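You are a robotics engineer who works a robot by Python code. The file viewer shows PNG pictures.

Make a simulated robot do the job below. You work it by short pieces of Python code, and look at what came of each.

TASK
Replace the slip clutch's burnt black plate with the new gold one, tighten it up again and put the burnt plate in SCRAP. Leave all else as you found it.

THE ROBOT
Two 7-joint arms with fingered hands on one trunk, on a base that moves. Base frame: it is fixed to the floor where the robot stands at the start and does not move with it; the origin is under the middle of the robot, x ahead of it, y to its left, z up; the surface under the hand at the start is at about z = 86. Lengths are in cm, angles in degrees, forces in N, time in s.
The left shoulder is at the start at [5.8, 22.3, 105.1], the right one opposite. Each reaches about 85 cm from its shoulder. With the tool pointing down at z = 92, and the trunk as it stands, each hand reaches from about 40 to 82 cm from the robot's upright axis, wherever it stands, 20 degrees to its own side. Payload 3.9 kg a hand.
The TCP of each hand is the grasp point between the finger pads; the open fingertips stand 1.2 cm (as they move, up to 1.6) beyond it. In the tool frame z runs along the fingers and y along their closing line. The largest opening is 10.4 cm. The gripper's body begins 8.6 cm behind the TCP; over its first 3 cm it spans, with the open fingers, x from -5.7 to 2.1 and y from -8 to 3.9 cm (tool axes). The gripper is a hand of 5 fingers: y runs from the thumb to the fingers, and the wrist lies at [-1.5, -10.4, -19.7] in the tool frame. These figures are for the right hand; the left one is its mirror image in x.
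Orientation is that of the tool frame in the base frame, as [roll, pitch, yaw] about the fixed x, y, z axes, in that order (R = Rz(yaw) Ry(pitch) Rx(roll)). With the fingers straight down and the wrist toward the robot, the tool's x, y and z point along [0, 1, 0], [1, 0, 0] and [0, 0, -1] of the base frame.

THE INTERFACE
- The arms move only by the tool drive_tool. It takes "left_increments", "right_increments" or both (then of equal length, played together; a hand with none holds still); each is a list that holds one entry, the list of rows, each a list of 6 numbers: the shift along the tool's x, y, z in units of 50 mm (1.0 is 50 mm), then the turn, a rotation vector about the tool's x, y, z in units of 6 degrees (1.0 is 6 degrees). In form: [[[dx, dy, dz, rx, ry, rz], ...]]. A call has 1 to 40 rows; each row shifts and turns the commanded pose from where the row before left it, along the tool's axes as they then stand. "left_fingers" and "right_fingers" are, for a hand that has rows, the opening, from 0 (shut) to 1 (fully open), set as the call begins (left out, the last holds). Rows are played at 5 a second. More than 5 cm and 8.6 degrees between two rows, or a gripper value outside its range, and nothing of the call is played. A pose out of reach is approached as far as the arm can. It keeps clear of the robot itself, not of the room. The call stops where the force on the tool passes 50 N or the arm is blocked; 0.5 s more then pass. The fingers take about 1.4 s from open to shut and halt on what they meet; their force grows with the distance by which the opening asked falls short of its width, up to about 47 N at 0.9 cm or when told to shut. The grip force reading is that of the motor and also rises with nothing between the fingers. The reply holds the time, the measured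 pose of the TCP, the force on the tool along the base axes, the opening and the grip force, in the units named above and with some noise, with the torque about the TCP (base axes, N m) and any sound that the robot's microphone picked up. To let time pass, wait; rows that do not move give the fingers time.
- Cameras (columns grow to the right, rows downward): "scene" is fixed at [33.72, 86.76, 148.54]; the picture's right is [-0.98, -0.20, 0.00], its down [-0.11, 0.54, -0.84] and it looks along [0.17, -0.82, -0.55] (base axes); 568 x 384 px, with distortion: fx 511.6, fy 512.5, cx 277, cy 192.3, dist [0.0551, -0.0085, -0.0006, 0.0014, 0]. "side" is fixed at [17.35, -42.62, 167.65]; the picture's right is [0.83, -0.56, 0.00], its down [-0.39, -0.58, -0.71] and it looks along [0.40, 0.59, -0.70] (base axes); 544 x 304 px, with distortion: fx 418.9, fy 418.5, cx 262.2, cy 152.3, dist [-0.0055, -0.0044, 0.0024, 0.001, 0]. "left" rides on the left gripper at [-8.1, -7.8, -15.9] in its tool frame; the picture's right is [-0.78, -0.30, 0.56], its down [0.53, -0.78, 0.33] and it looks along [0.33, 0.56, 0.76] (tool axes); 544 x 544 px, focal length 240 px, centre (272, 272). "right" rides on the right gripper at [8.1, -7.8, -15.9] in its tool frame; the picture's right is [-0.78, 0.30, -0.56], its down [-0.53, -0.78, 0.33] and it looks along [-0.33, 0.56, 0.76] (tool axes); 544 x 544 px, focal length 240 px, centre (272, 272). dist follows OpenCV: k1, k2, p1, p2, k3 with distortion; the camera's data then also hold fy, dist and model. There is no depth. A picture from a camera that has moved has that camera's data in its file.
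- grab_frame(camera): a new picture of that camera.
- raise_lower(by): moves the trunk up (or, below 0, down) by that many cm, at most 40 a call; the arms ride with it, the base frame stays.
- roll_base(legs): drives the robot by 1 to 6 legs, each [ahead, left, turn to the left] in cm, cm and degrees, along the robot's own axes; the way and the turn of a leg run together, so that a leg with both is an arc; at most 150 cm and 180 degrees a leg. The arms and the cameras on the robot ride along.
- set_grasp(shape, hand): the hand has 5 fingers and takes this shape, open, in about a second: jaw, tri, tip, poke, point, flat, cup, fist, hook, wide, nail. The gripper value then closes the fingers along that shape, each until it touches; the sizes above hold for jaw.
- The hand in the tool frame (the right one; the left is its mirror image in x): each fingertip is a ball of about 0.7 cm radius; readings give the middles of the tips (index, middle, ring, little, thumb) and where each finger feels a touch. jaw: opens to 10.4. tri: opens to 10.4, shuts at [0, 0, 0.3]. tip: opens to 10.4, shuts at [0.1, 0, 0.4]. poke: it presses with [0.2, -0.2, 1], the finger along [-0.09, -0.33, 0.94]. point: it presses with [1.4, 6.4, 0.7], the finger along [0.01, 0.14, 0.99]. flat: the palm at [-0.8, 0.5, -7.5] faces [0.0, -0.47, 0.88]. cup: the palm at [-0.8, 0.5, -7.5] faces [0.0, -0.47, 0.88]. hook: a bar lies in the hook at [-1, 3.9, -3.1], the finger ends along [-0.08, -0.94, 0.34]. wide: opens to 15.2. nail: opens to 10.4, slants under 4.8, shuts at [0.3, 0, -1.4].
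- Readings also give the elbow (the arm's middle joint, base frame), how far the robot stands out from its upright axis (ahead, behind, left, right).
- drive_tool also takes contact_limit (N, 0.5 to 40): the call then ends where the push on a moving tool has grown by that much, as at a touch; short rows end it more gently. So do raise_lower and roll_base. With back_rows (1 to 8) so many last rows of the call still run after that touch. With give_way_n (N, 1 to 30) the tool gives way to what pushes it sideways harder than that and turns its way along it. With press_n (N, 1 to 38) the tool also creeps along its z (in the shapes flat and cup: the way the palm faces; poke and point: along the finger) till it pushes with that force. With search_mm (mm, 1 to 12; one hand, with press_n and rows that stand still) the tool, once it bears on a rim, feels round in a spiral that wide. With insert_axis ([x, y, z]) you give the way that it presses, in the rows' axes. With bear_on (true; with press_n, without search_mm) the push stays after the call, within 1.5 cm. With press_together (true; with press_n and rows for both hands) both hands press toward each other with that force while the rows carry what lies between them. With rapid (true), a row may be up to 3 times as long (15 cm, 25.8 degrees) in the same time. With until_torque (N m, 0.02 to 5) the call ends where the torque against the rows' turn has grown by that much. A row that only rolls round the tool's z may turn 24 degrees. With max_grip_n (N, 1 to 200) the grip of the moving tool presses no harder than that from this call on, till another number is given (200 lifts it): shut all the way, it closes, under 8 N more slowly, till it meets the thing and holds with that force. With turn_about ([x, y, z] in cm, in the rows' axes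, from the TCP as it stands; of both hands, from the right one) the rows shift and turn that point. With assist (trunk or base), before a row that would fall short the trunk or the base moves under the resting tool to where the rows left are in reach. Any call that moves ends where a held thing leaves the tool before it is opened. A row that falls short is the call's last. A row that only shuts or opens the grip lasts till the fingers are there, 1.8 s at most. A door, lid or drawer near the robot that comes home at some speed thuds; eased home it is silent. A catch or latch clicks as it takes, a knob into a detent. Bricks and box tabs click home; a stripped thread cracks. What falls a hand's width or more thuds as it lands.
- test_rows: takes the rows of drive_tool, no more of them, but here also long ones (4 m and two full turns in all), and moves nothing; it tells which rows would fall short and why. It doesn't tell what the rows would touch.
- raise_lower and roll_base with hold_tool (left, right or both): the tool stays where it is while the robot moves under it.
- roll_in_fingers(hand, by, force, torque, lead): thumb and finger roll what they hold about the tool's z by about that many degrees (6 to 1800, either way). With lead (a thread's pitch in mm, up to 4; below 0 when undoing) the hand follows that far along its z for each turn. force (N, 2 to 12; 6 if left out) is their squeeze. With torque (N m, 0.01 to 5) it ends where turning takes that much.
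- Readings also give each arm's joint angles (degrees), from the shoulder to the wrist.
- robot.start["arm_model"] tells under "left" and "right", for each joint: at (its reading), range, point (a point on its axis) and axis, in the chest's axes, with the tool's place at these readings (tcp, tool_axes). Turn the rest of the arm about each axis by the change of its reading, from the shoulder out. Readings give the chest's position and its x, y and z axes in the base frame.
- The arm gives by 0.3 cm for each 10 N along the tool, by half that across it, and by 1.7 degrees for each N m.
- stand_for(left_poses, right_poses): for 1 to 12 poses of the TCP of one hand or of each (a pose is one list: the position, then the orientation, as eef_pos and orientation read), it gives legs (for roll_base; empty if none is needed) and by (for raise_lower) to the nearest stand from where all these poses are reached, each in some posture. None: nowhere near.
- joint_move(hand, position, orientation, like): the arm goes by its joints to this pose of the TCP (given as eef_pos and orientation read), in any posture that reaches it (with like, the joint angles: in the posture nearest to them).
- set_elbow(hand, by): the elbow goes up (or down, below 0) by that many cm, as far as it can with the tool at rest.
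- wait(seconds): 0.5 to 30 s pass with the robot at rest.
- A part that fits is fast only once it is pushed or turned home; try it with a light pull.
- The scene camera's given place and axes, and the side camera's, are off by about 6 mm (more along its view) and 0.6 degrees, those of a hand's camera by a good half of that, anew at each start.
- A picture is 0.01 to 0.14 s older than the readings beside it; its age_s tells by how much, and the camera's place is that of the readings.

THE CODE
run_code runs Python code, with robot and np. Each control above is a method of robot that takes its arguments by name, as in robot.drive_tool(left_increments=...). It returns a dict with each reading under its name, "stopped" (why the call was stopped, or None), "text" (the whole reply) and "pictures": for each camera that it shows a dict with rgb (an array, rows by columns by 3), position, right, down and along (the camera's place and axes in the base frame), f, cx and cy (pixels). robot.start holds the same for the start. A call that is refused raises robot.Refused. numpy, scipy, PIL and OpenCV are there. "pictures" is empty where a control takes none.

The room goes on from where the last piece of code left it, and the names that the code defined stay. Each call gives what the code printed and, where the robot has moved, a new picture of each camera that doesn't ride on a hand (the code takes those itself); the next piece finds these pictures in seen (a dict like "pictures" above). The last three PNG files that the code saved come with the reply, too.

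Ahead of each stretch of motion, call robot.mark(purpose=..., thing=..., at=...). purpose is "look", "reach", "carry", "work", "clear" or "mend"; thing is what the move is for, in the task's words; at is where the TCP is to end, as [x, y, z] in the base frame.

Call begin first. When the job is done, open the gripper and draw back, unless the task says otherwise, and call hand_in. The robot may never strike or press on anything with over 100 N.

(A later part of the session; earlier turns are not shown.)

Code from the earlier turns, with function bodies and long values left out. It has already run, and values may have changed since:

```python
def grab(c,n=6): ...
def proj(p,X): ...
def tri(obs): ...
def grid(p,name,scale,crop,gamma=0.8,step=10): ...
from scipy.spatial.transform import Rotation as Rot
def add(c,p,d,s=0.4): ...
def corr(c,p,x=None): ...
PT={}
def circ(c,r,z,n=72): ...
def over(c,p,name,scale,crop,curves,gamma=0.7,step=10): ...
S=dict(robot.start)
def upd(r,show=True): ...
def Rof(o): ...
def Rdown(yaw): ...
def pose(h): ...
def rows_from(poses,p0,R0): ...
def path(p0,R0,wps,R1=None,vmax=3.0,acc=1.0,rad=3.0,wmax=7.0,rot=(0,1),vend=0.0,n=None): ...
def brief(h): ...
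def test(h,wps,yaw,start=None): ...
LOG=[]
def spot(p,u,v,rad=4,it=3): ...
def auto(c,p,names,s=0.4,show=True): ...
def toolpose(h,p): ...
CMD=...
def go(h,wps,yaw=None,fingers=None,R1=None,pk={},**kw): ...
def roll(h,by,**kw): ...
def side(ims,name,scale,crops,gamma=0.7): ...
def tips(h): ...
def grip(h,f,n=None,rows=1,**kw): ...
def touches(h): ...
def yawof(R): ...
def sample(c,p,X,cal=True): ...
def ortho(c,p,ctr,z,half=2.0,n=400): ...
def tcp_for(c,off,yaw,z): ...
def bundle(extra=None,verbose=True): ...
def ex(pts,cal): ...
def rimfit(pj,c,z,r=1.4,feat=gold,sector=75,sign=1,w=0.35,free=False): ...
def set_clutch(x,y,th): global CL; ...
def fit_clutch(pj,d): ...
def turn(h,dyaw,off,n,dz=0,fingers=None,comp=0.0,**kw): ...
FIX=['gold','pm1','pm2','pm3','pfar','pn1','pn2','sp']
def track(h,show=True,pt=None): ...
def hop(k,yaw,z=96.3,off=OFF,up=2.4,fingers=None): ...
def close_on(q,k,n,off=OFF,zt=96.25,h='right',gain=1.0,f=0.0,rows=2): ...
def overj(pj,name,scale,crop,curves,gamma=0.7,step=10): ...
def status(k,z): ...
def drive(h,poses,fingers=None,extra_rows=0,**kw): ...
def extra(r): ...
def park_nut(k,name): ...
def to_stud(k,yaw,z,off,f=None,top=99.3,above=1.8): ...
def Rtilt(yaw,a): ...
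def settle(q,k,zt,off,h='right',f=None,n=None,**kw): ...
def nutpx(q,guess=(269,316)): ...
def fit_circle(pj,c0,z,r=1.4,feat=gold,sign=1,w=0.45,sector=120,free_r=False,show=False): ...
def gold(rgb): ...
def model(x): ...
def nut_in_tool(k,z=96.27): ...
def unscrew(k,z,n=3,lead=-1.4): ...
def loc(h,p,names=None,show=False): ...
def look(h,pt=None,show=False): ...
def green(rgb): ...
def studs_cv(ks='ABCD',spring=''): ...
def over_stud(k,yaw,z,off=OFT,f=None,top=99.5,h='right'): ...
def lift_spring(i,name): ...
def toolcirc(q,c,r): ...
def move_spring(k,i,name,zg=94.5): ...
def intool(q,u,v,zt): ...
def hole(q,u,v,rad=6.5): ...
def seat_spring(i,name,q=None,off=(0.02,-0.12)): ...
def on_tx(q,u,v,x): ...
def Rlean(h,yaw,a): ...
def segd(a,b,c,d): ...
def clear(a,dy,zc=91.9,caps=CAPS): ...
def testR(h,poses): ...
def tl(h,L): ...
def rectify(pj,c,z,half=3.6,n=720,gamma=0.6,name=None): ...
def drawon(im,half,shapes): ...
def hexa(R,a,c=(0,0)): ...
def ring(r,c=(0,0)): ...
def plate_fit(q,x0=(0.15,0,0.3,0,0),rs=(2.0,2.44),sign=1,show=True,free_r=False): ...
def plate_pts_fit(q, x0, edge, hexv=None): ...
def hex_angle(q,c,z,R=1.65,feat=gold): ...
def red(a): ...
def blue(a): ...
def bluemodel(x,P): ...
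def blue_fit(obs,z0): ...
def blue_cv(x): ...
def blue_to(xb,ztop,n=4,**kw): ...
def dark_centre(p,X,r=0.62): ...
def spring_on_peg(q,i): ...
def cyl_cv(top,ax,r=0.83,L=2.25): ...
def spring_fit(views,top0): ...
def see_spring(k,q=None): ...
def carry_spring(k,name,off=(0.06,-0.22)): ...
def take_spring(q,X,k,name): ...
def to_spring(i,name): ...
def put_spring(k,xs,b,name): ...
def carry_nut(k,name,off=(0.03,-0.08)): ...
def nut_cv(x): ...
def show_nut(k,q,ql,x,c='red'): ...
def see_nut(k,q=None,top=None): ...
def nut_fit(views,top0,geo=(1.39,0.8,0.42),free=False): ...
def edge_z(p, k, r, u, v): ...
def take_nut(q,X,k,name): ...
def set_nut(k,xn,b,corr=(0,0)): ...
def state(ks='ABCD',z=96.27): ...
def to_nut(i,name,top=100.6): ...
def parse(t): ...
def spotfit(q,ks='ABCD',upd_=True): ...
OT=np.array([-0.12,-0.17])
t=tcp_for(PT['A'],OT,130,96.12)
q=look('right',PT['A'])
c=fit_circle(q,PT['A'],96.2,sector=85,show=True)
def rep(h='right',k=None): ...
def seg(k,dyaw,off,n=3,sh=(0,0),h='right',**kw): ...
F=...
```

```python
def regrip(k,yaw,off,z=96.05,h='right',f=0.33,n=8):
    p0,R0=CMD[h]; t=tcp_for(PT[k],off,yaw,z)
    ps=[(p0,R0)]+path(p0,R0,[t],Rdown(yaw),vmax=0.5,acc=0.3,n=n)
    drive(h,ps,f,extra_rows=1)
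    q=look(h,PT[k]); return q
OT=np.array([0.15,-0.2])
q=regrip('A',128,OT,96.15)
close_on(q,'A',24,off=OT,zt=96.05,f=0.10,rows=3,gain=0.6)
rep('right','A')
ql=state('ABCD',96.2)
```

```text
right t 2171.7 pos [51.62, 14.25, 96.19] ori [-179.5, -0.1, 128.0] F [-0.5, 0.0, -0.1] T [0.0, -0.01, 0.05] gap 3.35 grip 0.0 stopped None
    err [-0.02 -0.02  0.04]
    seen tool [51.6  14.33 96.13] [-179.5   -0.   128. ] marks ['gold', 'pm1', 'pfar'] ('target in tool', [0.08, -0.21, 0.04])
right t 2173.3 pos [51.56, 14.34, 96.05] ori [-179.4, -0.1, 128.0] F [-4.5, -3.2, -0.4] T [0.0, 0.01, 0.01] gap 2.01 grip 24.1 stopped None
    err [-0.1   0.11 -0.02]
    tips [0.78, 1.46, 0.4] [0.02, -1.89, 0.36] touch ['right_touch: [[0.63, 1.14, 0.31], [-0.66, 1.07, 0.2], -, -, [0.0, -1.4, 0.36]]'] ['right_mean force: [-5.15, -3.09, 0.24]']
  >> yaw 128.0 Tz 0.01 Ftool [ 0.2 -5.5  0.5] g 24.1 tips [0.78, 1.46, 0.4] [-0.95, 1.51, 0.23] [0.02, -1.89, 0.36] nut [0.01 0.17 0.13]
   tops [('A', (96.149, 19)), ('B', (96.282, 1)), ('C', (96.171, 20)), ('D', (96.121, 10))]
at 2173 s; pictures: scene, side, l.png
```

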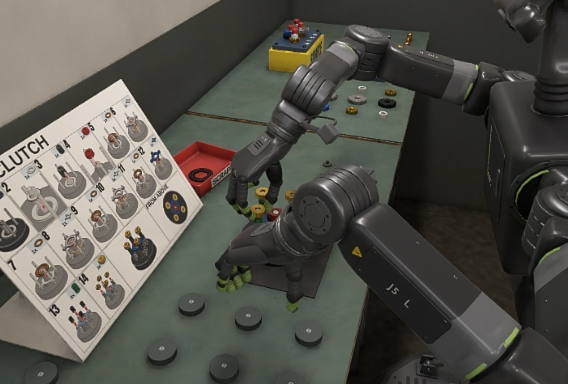

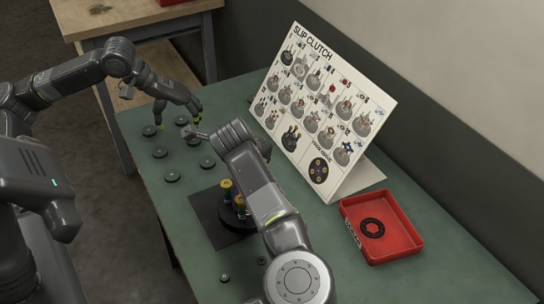

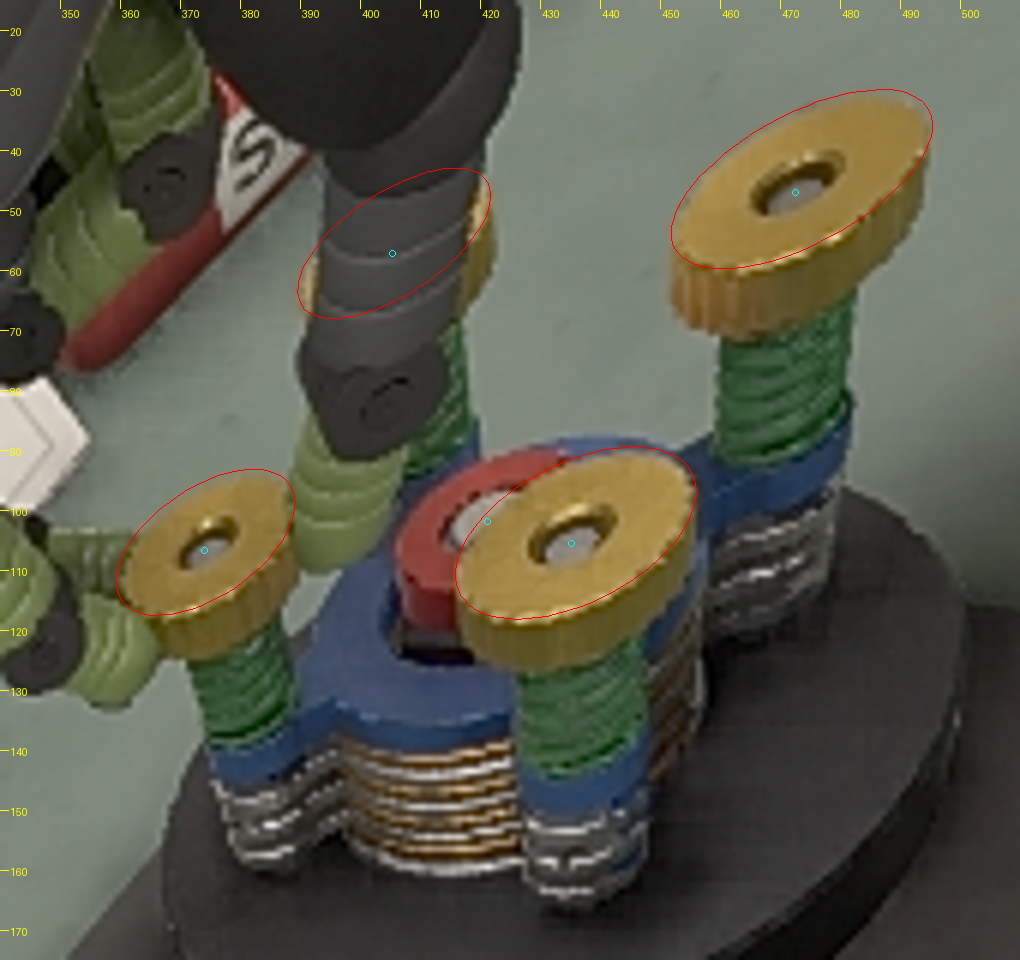

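```python
F,T,e=seg('A',-16,OT,4,sh=(-0.12,-0.08))
for i in range(3):
    th=S['right_fingertips'][4][0]
    if th>0.25 or abs(F[:2]).max()>9 or T>0.33: break
    Tp=T
    F,T,e=seg('A',-7,OT,2,sh=(float(np.clip((e[0]-0.1)*0.5,-0.08,0.05)),0))
    if T<Tp-0.05: break
```

```text
>> yaw 112.8 Tz 0.2 Ftool [ 5.2 -1.  -0.8] g 24.0 tips [0.95, 1.5, 0.25] [-0.86, 1.61, 0.27] [-0.4, -1.74, 0.21] nut [-0.05 -0.04 -0.13]
  >> yaw 105.7 Tz 0.26 Ftool [ 5.4 -0.6 -0.4] g 24.4 tips [0.95, 1.5, 0.25] [-0.89, 1.6, 0.22] [-0.2, -1.82, 0.34] nut [-0.01 -0.03 -0.06]
  >> yaw 99.0 Tz 0.28 Ftool [ 3.9 -2.5  0.1] g 24.0 tips [0.82, 1.67, 0.31] [-0.89, 1.6, 0.22] [-0.05, -1.77, 0.29] nut [ 0.11  0.03 -0.09]
  >> yaw 91.4 Tz 0.17 Ftool [-1.7 -4.7  0.6] g 24.2 tips [0.86, 1.7, 0.45] [-0.92, 1.05, -0.04] [0.16, -1.74, 0.31] nut [ 0.51 -0.11 -0.16]
at 2177 s; pictures: scene, side
```

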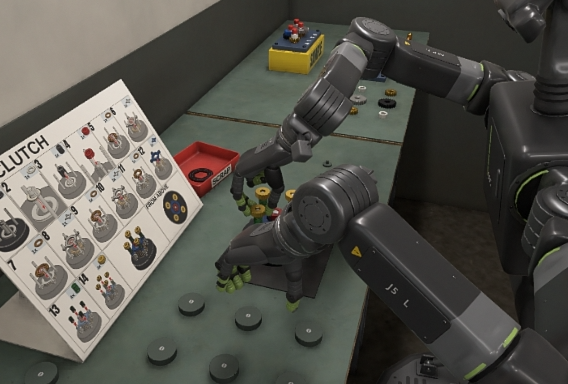

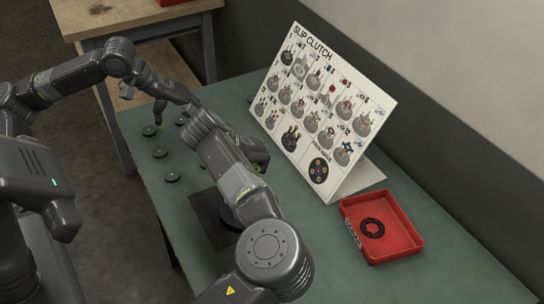

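```python
OT=np.array([0.12,-0.2])
q=regrip('A',122,OT,96.1)
close_on(q,'A',31,off=OT,zt=96.03,f=0.08,rows=3,gain=0.6)
rep('right','A')
F,T,e=seg('A',-16,OT,4,sh=(-0.12,-0.04))
for i in range(3):
    th=S['right_fingertips'][4][0]
    if th>0.0 or abs(F[:2]).max()>9 or T>=0.35 or e[0]>0.3: break
    Tp=T
    F,T,e=seg('A',-5,OT,2)
    if T<Tp-0.04: break
```

```text
right t 2181.3 pos [51.72, 14.28, 96.09] ori [-179.6, 0.1, 122.3] F [0.8, -0.5, -0.2] T [0.0, -0.01, 0.01] gap 3.44 grip 0.1 stopped None
    err [ 0.1   0.01 -0.01]
    seen tool [51.64 14.27 96.  ] [-179.8   -0.1  122.3] marks ['gold', 'pm1', 'pfar'] ('target in tool', [0.13, -0.21, -0.1])
right t 2183.2 pos [51.6, 14.21, 96.07] ori [-179.5, 0.0, 122.4] F [-5.3, -1.8, -0.3] T [-0.03, 0.0, 0.04] gap 1.85 grip 31.1 stopped None
    err [-0.01 -0.06 -0.06]
    tips [0.96, 1.57, 0.26] [-0.28, -1.8, 0.17] touch ['right_touch: [[0.64, 1.2, 0.23], [-0.7, 1.32, 0.22], -, -, [-0.13, -1.43, 0.18]]'] ['right_mean force: [-3.76, -2.89, 0.04]']
  >> yaw 122.4 Tz 0.04 Ftool [ 1.3 -5.4  0.3] g 31.1 tips [0.96, 1.57, 0.26] [-0.8, 1.48, 0.21] [-0.28, -1.8, 0.17] nut [ 0.04 -0.03 -0.14]
  >> yaw 106.5 Tz 0.14 Ftool [-2.2 -3.1  1.3] g 31.2 tips [0.96, 1.57, 0.26] [-0.8, 1.48, 0.21] [-0.41, -1.8, 0.21] nut [ 0.12 -0.04 -0.1 ]
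  >> yaw 102.0 Tz 0.22 Ftool [-2.8 -3.3  1.2] g 30.7 tips [0.93, 1.56, 0.37] [-0.8, 1.48, 0.21] [-0.41, -1.8, 0.21] nut [ 0.16 -0.11 -0.17]
  >> yaw 96.7 Tz 0.26 Ftool [-1. -1.  0.] g 31.2 tips [0.83, 1.6, 0.38] [-0.8, 1.48, 0.21] [0.19, -1.79, 0.32] nut [ 0.16 -0.06 -0.06]
at 2186 s; pictures: scene, side
```

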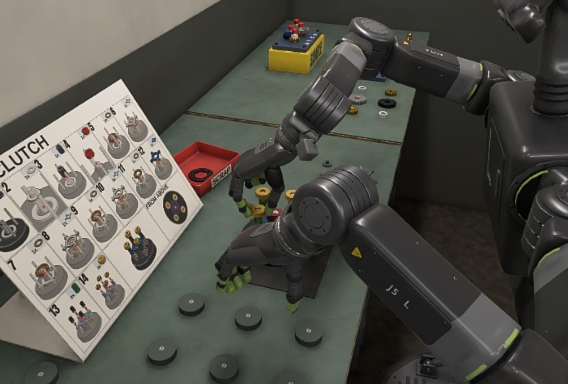

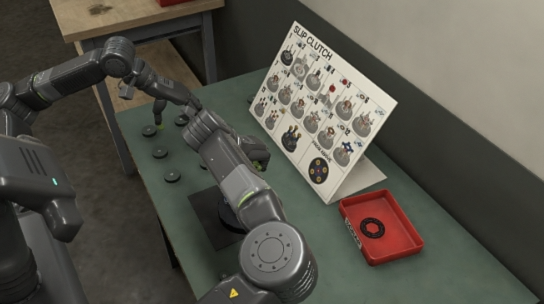

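```python
robot.mark(purpose="clear", thing="first thumb nut", at=[44,-13,101])
p0,R0=CMD['right']
ps=[(p0,R0)]*2+path(p0,R0,[[p0[0],p0[1],99.5],[48,2,102.5],[44,-13,101]],Rdown(115),vmax=4,acc=0.7,rad=3.0,rot=(0.25,1.0))
drive('right',ps,0.34,max_grip_n=10)
for k in 'CBDA':
    print(k); testR('left',[(tcp_for(PT[k],(0,0),y,z),Rdown(y)) for y,z in ((100,101),(125,96.1),(90,96.1),(45,96.1))])
q=look('right'); q['rgb']=grab('right',3)['rgb']
uv=proj(q,np.array([PT[k] for k in 'ABCDO'])); print(uv); u0,v0=uv.mean(0)
overj(q,'r.png',6,(max(0,int(u0-85)),max(0,int(v0-60)),int(u0+85),int(v0+100)),[(PT[k],'cyan') for k in 'ABCDO']+[(circ(PT[k],1.39,96.2),'red') for k in 'ABCD'])
ql=state('ABCD',96.2)
```

```text
right t 2190.4 pos [44.07, -13.1, 101.16] ori [-179.7, -0.2, 115.1] F [0.2, -0.1, 0.0] T [0.03, -0.02, 0.0] gap 3.71 grip 0.1 stopped None
    err [ 0.07 -0.1   0.16]
C
B
D
A
    seen tool [ 43.96 -13.1  101.09] [-179.8   -0.2  115.1] marks ['gold', 'pm1'] 
[[137.07415185  80.78461866]
 [172.4012642  125.00557734]
 [123.84271141 134.08336369]
 [ 81.44287982  82.9960827 ]
 [128.75266506 124.6309342 ]]
   tops [('A', (96.189, 19)), ('B', (96.214, 19)), ('C', (96.203, 19)), ('D', (96.15, 11))]
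at 2190 s; pictures: scene, side, r.png, l.png
```

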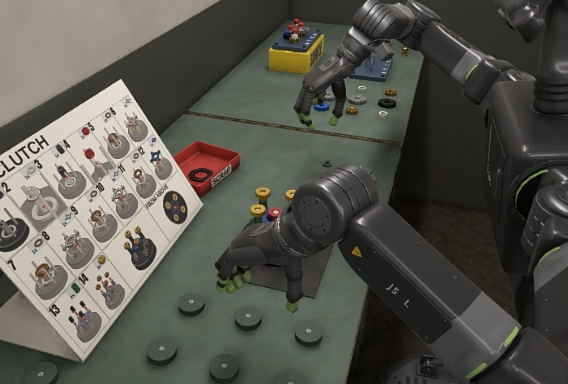

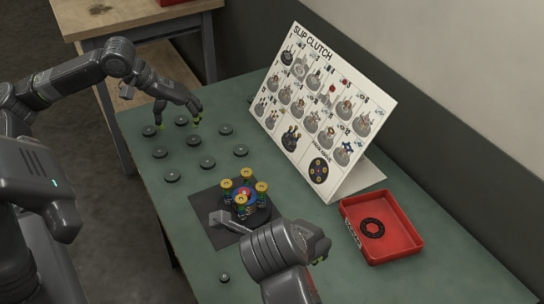

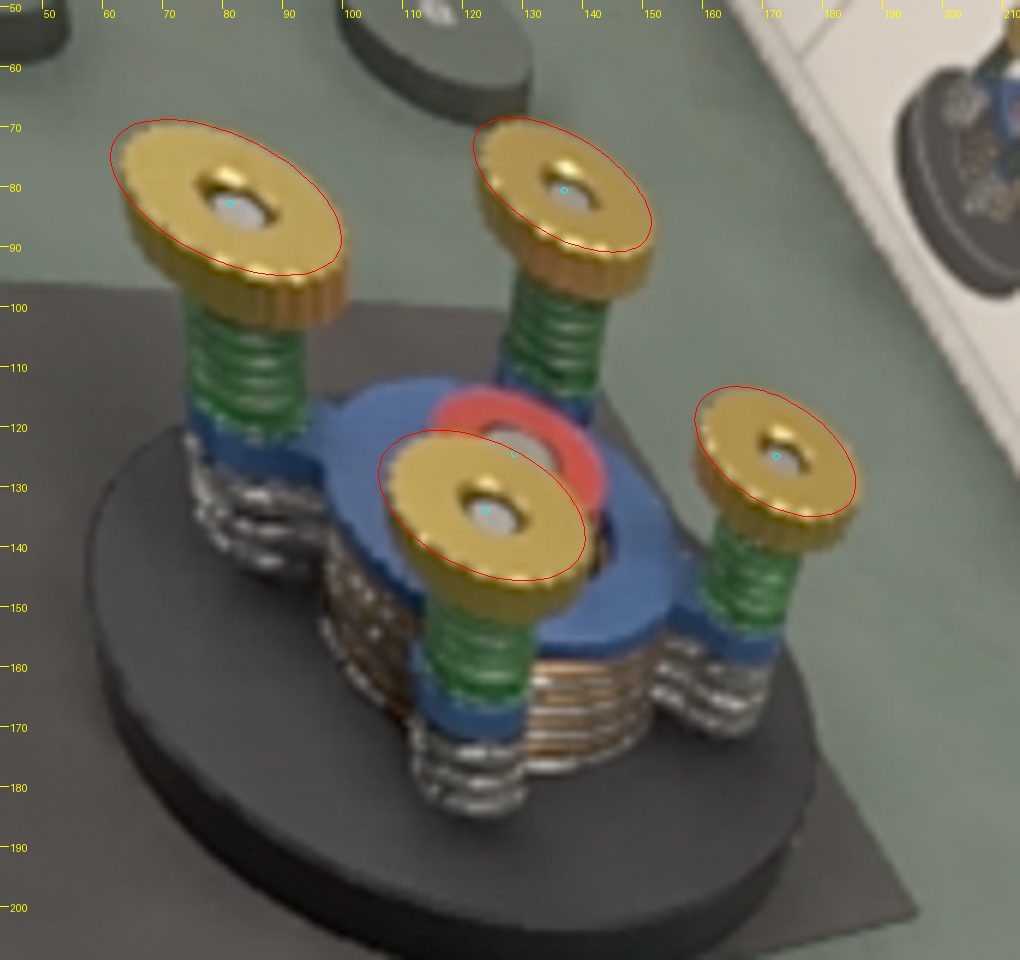

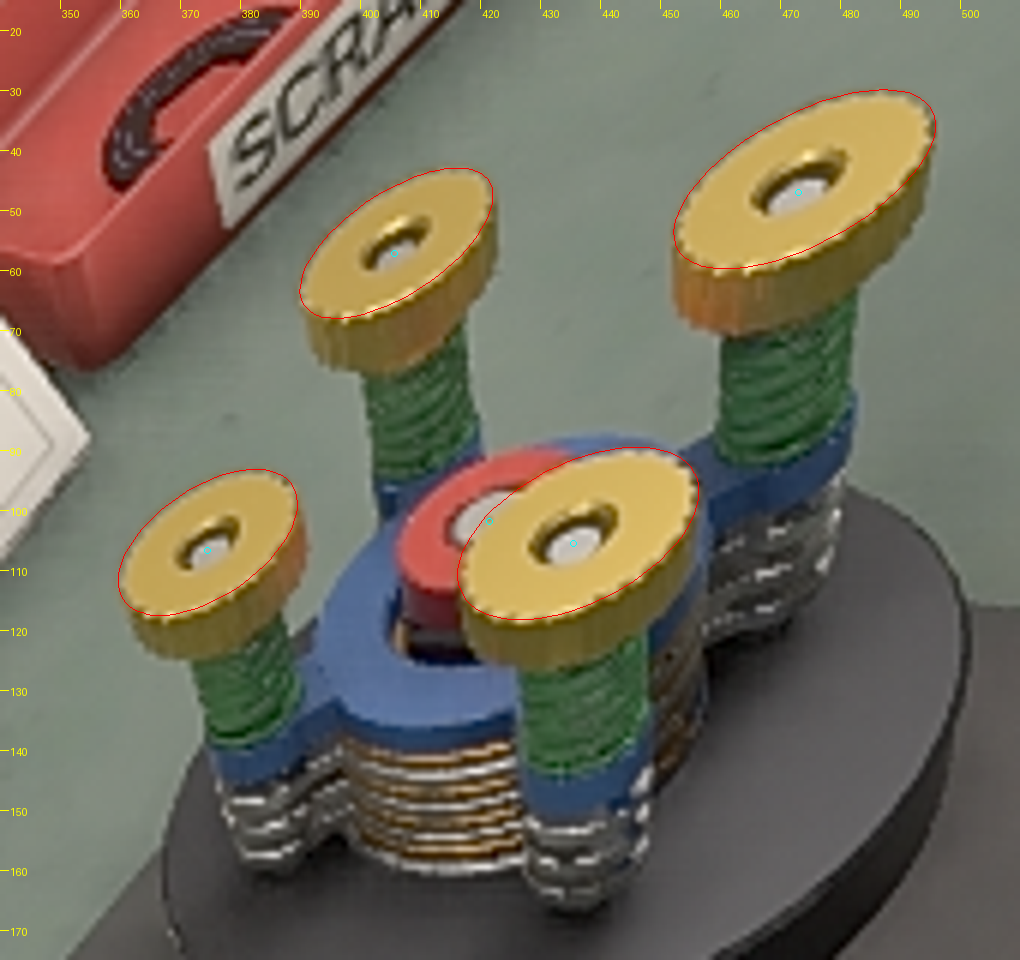

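```python
for k in 'CBDA':
    print(k, testR('left',[(tcp_for(PT[k],(0,0),y,z),Rdown(y)) for y,z in ((100,101),(125,96.1),(90,96.1),(45,96.1))]))
print(CMD['left'],pose('left')[0])
```

```text
C every row is in reach
left fingertips at the last pose, as now bent (base frame): [[48.8, 4.8, 95.7], [50.0, 6.0, 95.7], [51.2, 7.0, 96.0], [52.4, 8.1, 97.4], [43.2, 11.2, 95.8]]
B every row is in reach
left fingertips at the last pose, as now bent (base frame): [[54.4, 5.2, 95.7], [55.6, 6.4, 95.7], [56.8, 7.5, 96.0], [58.0, 8.5, 97.4], [48.8, 11.6, 95.8]]
D every row is in reach
left fingertips at the last pose, as now bent (base frame): [[48.4, 10.4, 95.7], [49.6, 11.6, 95.7], [50.8, 12.7, 96.0], [52.0, 13.7, 97.4], [42.8, 16.9, 95.8]]
A every row is in reach
left fingertips at the last pose, as now bent (base frame): [[54.0, 10.8, 95.7], [55.2, 12.0, 95.7], [56.4, 13.1, 96.0], [57.6, 14.2, 97.4], [48.4, 17.3, 95.8]]
(array([45. , 36. , 98.5]), array([[ 0.42261826,  0.90630779,  0.        ],
       [ 0.90630779, -0.42261826, -0.        ],
       [ 0.        ,  0.        , -1.        ]])) [44.92 35.95 98.54]
at 2190 s; pictures: scene, side
```

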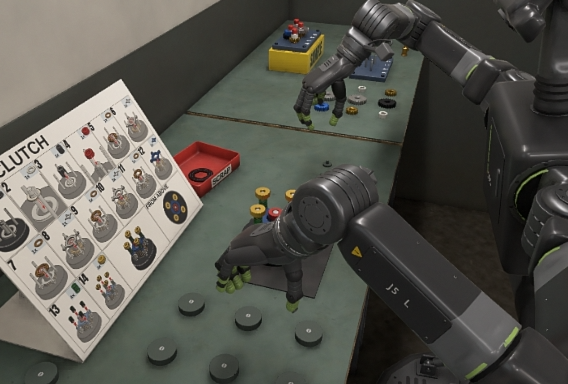

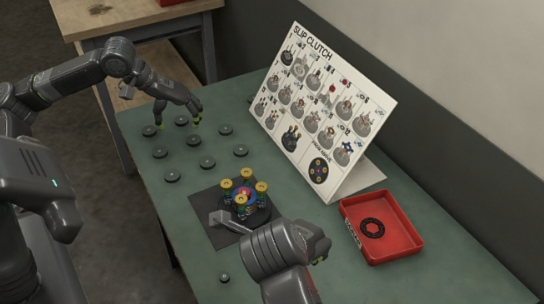

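```python
robot.mark(purpose="reach", thing="thumb nut across from the first", at=[46.15,8.2,96.1])
r=upd(robot.set_grasp(shape='tri',hand='left')); LOG.append(r['text']); brief('left')
OL=np.array([-0.05,-0.17])
t=tcp_for(PT['C'],OL,118,97.9)
go('left',[[45.3,28,101],[t[0],t[1]+1.0,101],t],yaw=118,fingers=0.35,pk=dict(vmax=4,acc=0.7,rad=3.0,rot=(0.05,0.8)),extra_rows=1)
q=look('left',PT['C']); tips('left')
def both(k,h='left'):
    q=look(h,PT[k]); q['rgb']=grab(h,2)['rgb']
    c=fit_circle(q,PT[k],96.2,sector=85,show=True); print('    nut in tool',np.round(q['tR'].T@(c-q['tp']),2))
    u0,v0=proj(q,PT[k])[0]
    overj(q,'l.png',4,(int(u0-110),int(v0-110),int(u0+110),int(v0+110)),[(PT[k],'cyan') for k in 'ABCDO']+[(circ(PT[k],1.39,96.2),'red') for k in 'ABCD'])
    return q
def stateR():
    q,_,_=loc('right',grab('right',3),FIX); q['rgb']=grab('right',3)['rgb']
    overj(q,'r.png',6,(40,30,210,190),[(PT[k],'cyan') for k in 'ABCDO']+[(circ(PT[k],1.39,96.2),'red') for k in 'ABCD']); return q
q=both('C'); qr=stateR()
```

```text
left t 2191.3 pos [44.92, 35.94, 98.55] ori [-179.8, -0.1, 65.2] F [-0.3, -0.3, 0.5] T [-0.01, 0.01, 0.0] gap 9.48 grip 0.1 stopped None
left t 2195.6 pos [46.38, 8.45, 97.92] ori [-179.7, -0.4, 118.2] F [-0.9, -0.7, 0.4] T [0.0, -0.01, 0.02] gap 3.67 grip 0.1 stopped None
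    err [0.1  0.11 0.02]
    seen tool [46.46  8.43 98.02] [-179.7   -0.8  118.2] marks ['pn1'] ('target in tool', [-0.07, -0.36, 1.92])
    tips [-0.85, 2.52, 0.39] [-0.03, -2.57, 0.35] touch [] []
    seen tool [46.46  8.43 98.02] [-179.7   -0.8  118.2] marks ['pn1'] ('target in tool', [-0.07, -0.36, 1.92])
   circle [46.15  8.17] n 20 rms 0.028 dr 0.0
    nut in tool [-0.11 -0.38  1.82]
at 2196 s; pictures: scene, side, l.png, r.png
```

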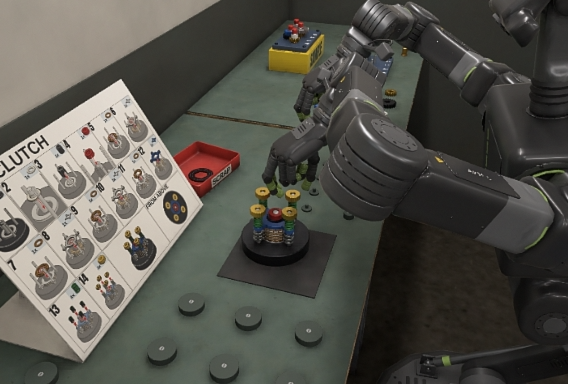

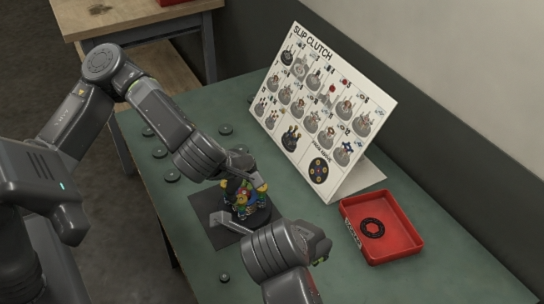

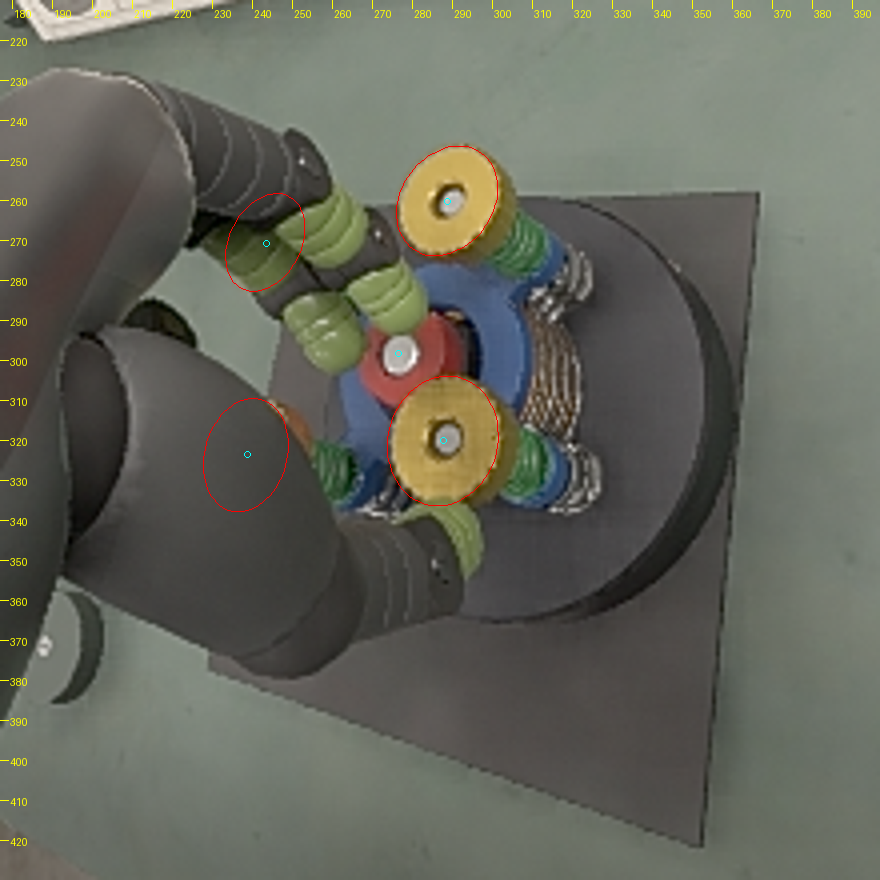

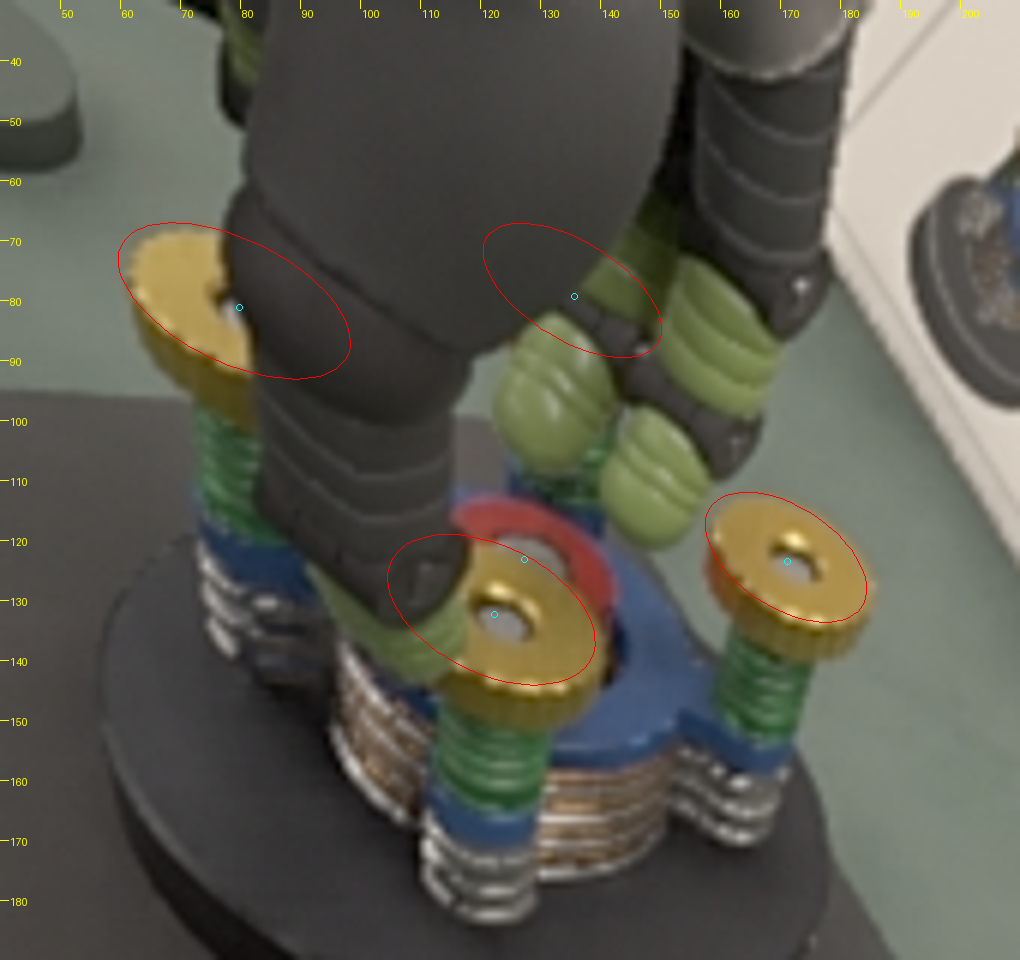

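```python
settle(q,'C',96.12,OL,h='left')
q=look('left',PT['C'])
close_on(q,'C',26,off=OL,zt=96.1,h='left',f=0.095,rows=3,gain=0.6)
rep('left','C')
q=both('C'); qr=stateR()
```

```text
left t 2196.9 pos [46.16, 8.05, 95.97] ori [-179.7, -0.5, 118.2] F [0.5, 0.0, -0.6] T [-0.04, -0.01, 0.0] gap 3.67 grip 0.0 stopped None
    err [ 0.06 -0.2  -0.03]
    seen tool [46.14  7.97 96.03] [-179.7   -0.7  118.1] marks [] ('target in tool', [0.22, 0.13, -0.07])
left t 2198.1 pos [46.25, 8.21, 96.07] ori [-179.7, -0.5, 118.2] F [-1.7, -1.6, 0.5] T [0.02, -0.02, -0.01] gap 1.98 grip 25.5 stopped None
    err [ 0.07 -0.27  0.  ]
    tips [-0.94, 1.73, 0.37] [0.03, -1.77, 0.18] touch ['left_touch: [[-0.73, 1.25, 0.35], [0.81, 1.06, 0.33], -, -, [-0.03, -1.36, 0.21]]'] ['left_mean force: [-1.53, -0.9, 0.22]']
  >> yaw 118.2 Tz -0.01 Ftool [-0.6 -2.3 -0.5] g 25.5 tips [-0.94, 1.73, 0.37] [0.98, 1.49, 0.4] [0.03, -1.77, 0.18] nut [ 0.09  0.04 -0.15]
    seen tool [46.16  8.12 95.95] [-179.6   -0.6  118.1] marks [] ('target in tool', [0.09, 0.04, -0.15])
   circle [46.17  7.97] n 21 rms 0.037 dr 0.0
    nut in tool [-0.14 -0.07 -0.25]
at 2198 s; pictures: scene, side, l.png, r.png
```

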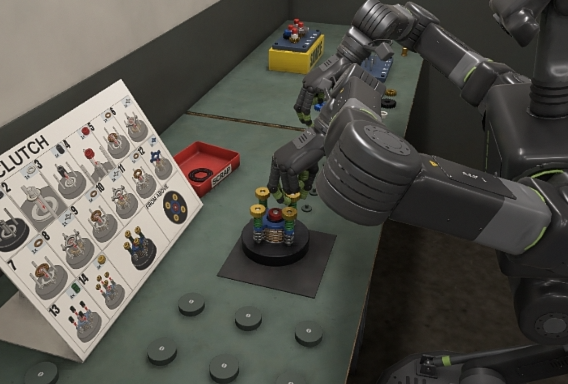

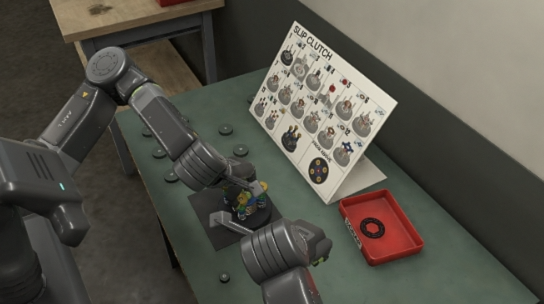

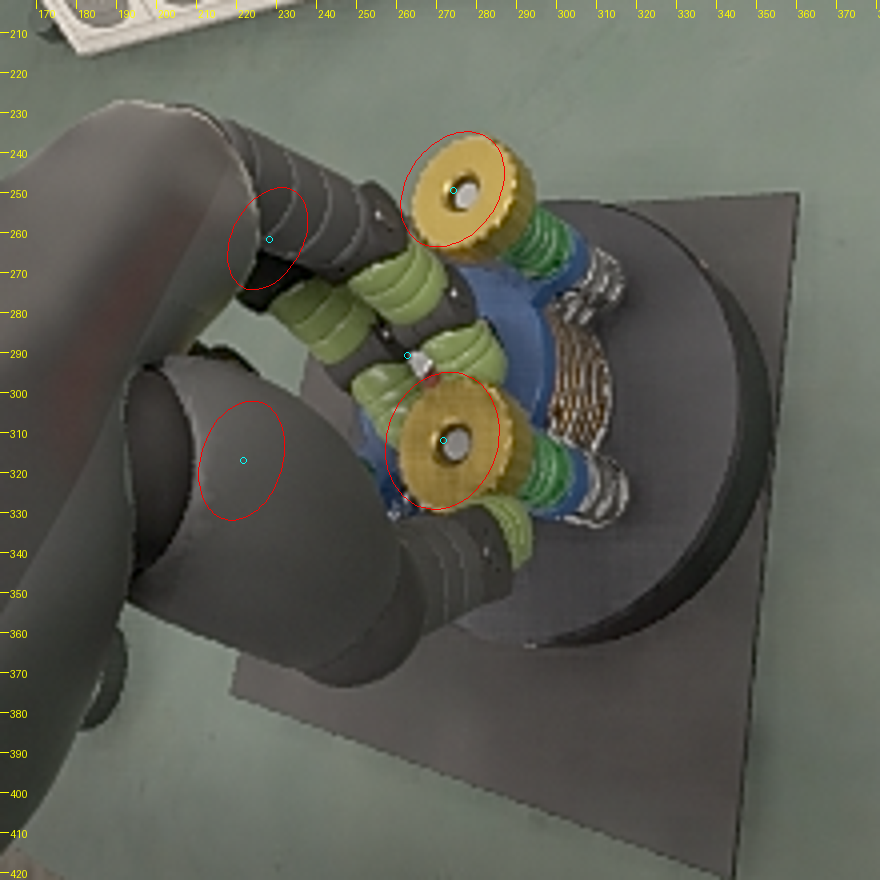

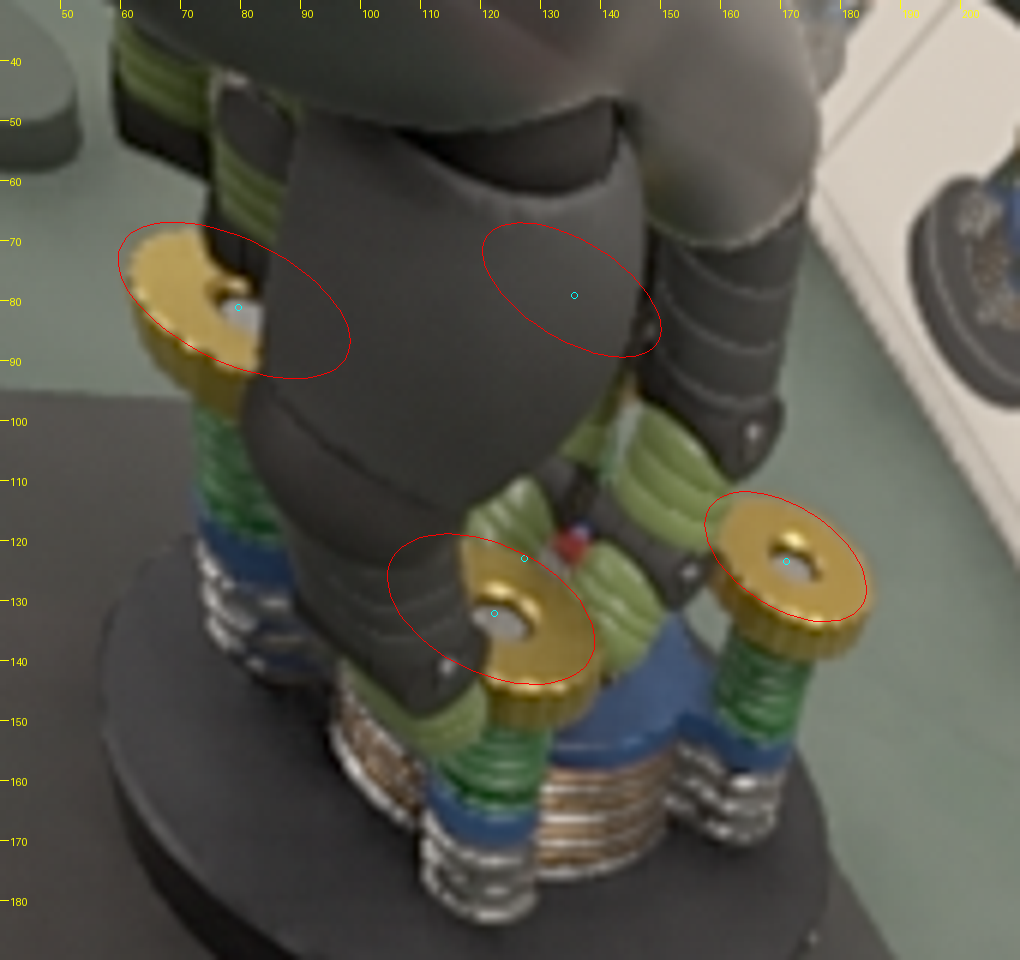

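```python
def nut_tool(h,k):
    p=grab(h,2); q,_,_=loc(h,p,FIX); q['rgb']=p['rgb']
    c=fit_circle(q,PT[k],96.2,sector=85); return q['tR'].T@(c-q['tp']),q,c
def rep(h='right',k=None):
    p,R=pose(h); F=np.array(S[h+'_force']); T=np.array(S[h+'_torque']); tp=S[h+'_fingertips']
    e,q,c=nut_tool(h,k)
    print('  >> yaw',S[h+'_orientation'][2],'Tz',T[2],'Ftool',np.round(R.T@F,1),'g',S[h+'_grasp_force'],'tips',tp[0],tp[1],tp[4],'nut',np.round(e,2))
    return R.T@F,T[2],e
robot.mark(purpose="work", thing="thumb nut across from the first", at=[46.15,8.2,96.1])
def stroke(k,off,first=-24,step=-8,goal=0.34,ymin=48,h='left'):
    F,T,e=seg(k,first,off,int(abs(first)/4+.5),h=h); best=T
    while True:
        th=S[h+'_fingertips'][4][0]
        if T>=goal: print('  goal'); break
        if th>e[0]+0.3 or th<-1.0: print('  thumb sliding'); break
        if np.hypot(*F[:2])>8.5: print('  side force'); break
        if T<best-0.06: print('  torque fell'); break
        if S[h+'_orientation'][2]+step<ymin: print('  end of stroke'); break
        sh=np.clip(F[:2]*0.015,-0.06,0.06)*(np.abs(F[:2])>3)
        F,T,e=seg(k,step,off,2,sh=sh,h=h); best=max(best,T)
    return best
stroke('C',OL); qr=stateR()
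```

```text
>> yaw 94.8 Tz 0.24 Ftool [ 4.8 -4.5 -0.8] g 26.3 tips [-0.91, 1.78, 0.39] [0.97, 1.1, 0.22] [-0.25, -1.85, 0.36] nut [-0.41 -0.14 -0.1 ]
  >> yaw 86.8 Tz 0.21 Ftool [ 4.5 -3.2 -0.1] g 25.6 tips [-0.65, 1.9, 0.32] [0.97, 1.1, 0.22] [-0.18, -1.76, 0.16] nut [-0.5  -0.14 -0.16]
  thumb sliding
at 2201 s; pictures: scene, side, r.png
```

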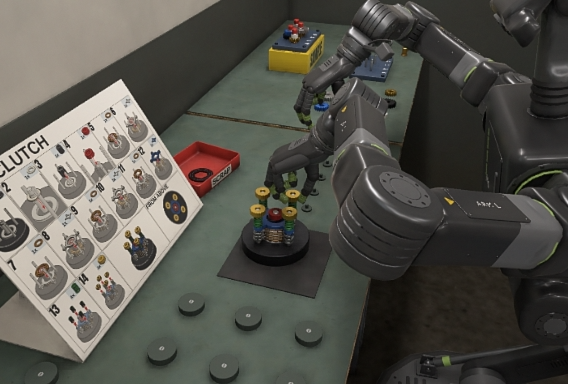

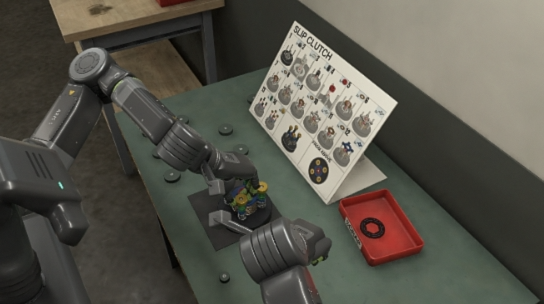

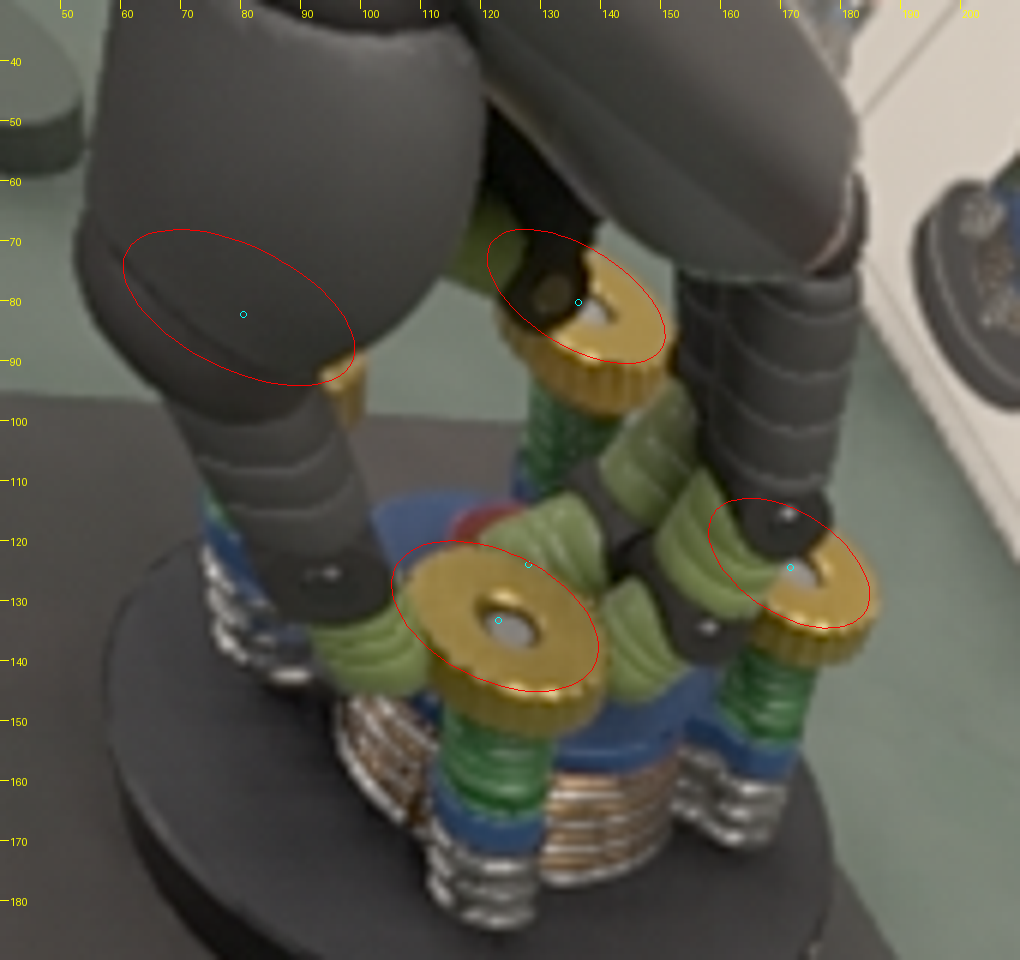

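```python
r=robot.grab_frame(camera='left'); print([k for k in r if k!='pictures']); print(r['text'][:300])
def avg(h='left',n=12):
    T=[];F=[];TP=[]
    for i in range(n):
        r=robot.grab_frame(camera=h)
        if h+'_torque' not in r: return None
        T.append(r[h+'_torque']);F.append(r[h+'_force']);TP.append(r[h+'_fingertips'])
    return np.mean(T,0),np.std(T,0),np.mean(F,0),np.mean(TP,0),np.std(TP,0),r['clock']
print(avg())
def unroll(q,c,z=96.2,r0=1.15,r1=1.6):
    t=np.radians(np.arange(0,360,1.0)); rr=np.linspace(r0,r1,19)
    X=np.stack([c[0]+np.outer(rr,np.cos(t)),c[1]+np.outer(rr,np.sin(t)),np.full((len(rr),len(t)),z)],-1)
    return sample(None,q,X,False)
e,q,c=nut_tool('left','C'); q['rgb']=grab('left',6)['rgb']
from PIL import Image
U=unroll(q,c,r0=0.9,r1=1.9)
u0,v0=proj(q,c)[0]
im=Image.fromarray(np.clip(q['rgb'],0,255).astype(np.uint8)).crop((int(u0-35),int(v0-35),int(u0+35),int(v0+35))).resize((840,840),Image.BICUBIC)
im2=Image.fromarray(np.clip(U,0,255).astype(np.uint8)).resize((1080,190),Image.BICUBIC)
W=Image.new('RGB',(1080,1030)); W.paste(im,(0,0)); W.paste(im2,(0,840)); W.save('k.png')
```

```text
['stopped', 'text', 'taken']
taken
None
at 2201 s; pictures: k.png
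```

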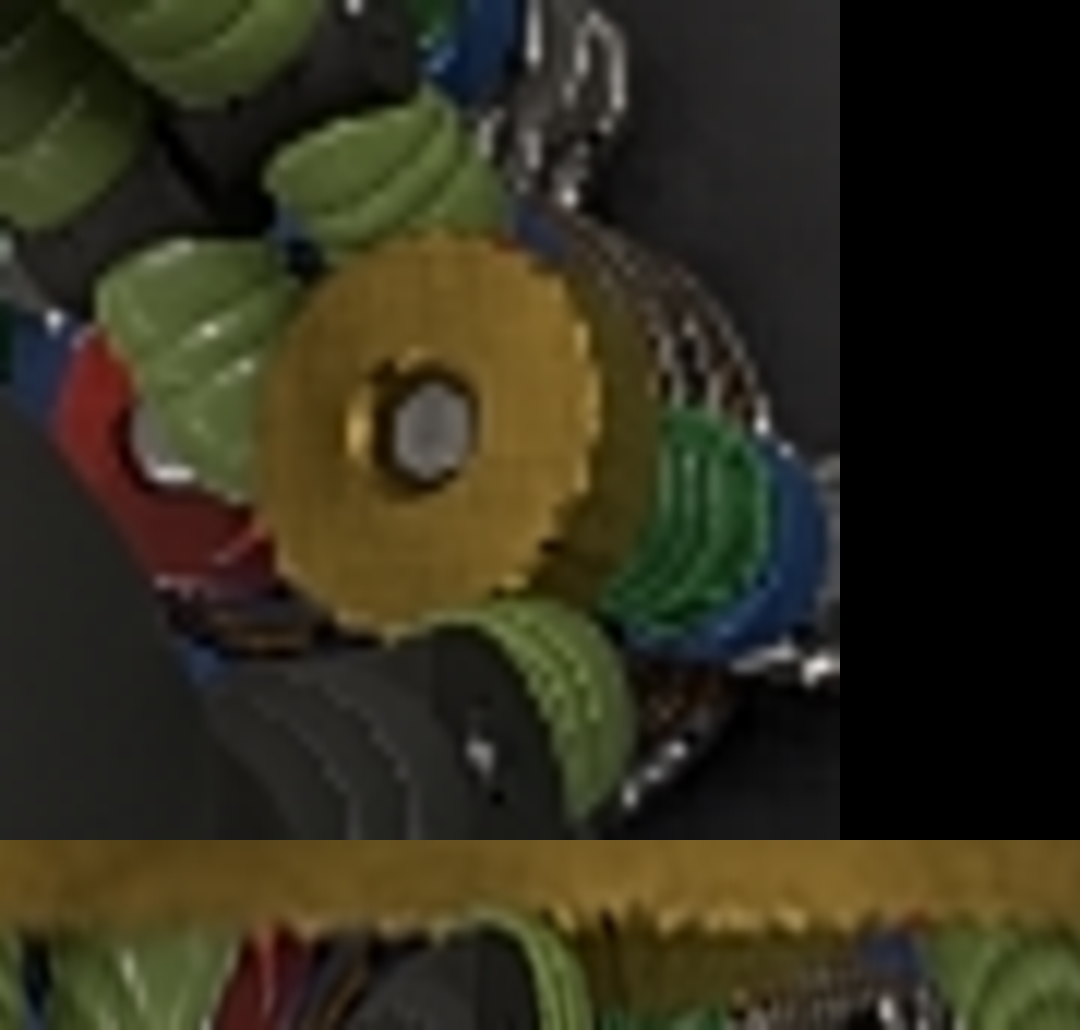

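```python
for i in range(3):
    r=upd(robot.wait(seconds=0.7)); LOG.append(r['text']); print(S['clock'],S.get('left_mean force')); rep('left','C')
```

```text
2201.3 [-3.26, 4.6, 0.55]
  >> yaw 86.8 Tz 0.26 Ftool [ 3.8 -2.9 -1. ] g 26.1 tips [-0.65, 1.9, 0.32] [0.87, 1.19, 0.36] [-0.07, -1.83, 0.21] nut [-0.46 -0.15 -0.15]
2202.0 [-2.83, 3.96, 0.63]
  >> yaw 86.8 Tz 0.22 Ftool [ 3.9 -2.3 -0.3] g 25.9 tips [-0.65, 1.9, 0.32] [0.87, 1.19, 0.36] [-0.03, -1.82, 0.11] nut [-0.42 -0.16 -0.15]
2202.7 [-2.88, 4.02, 0.83]
  >> yaw 86.8 Tz 0.07 Ftool [ 8.  -1.2 -0.4] g 26.0 tips [-0.65, 1.9, 0.32] [0.88, 1.12, 0.33] [0.64, -1.33, 0.11] nut [-0.41 -0.17 -0.17]
at 2203 s; pictures: scene, side
```

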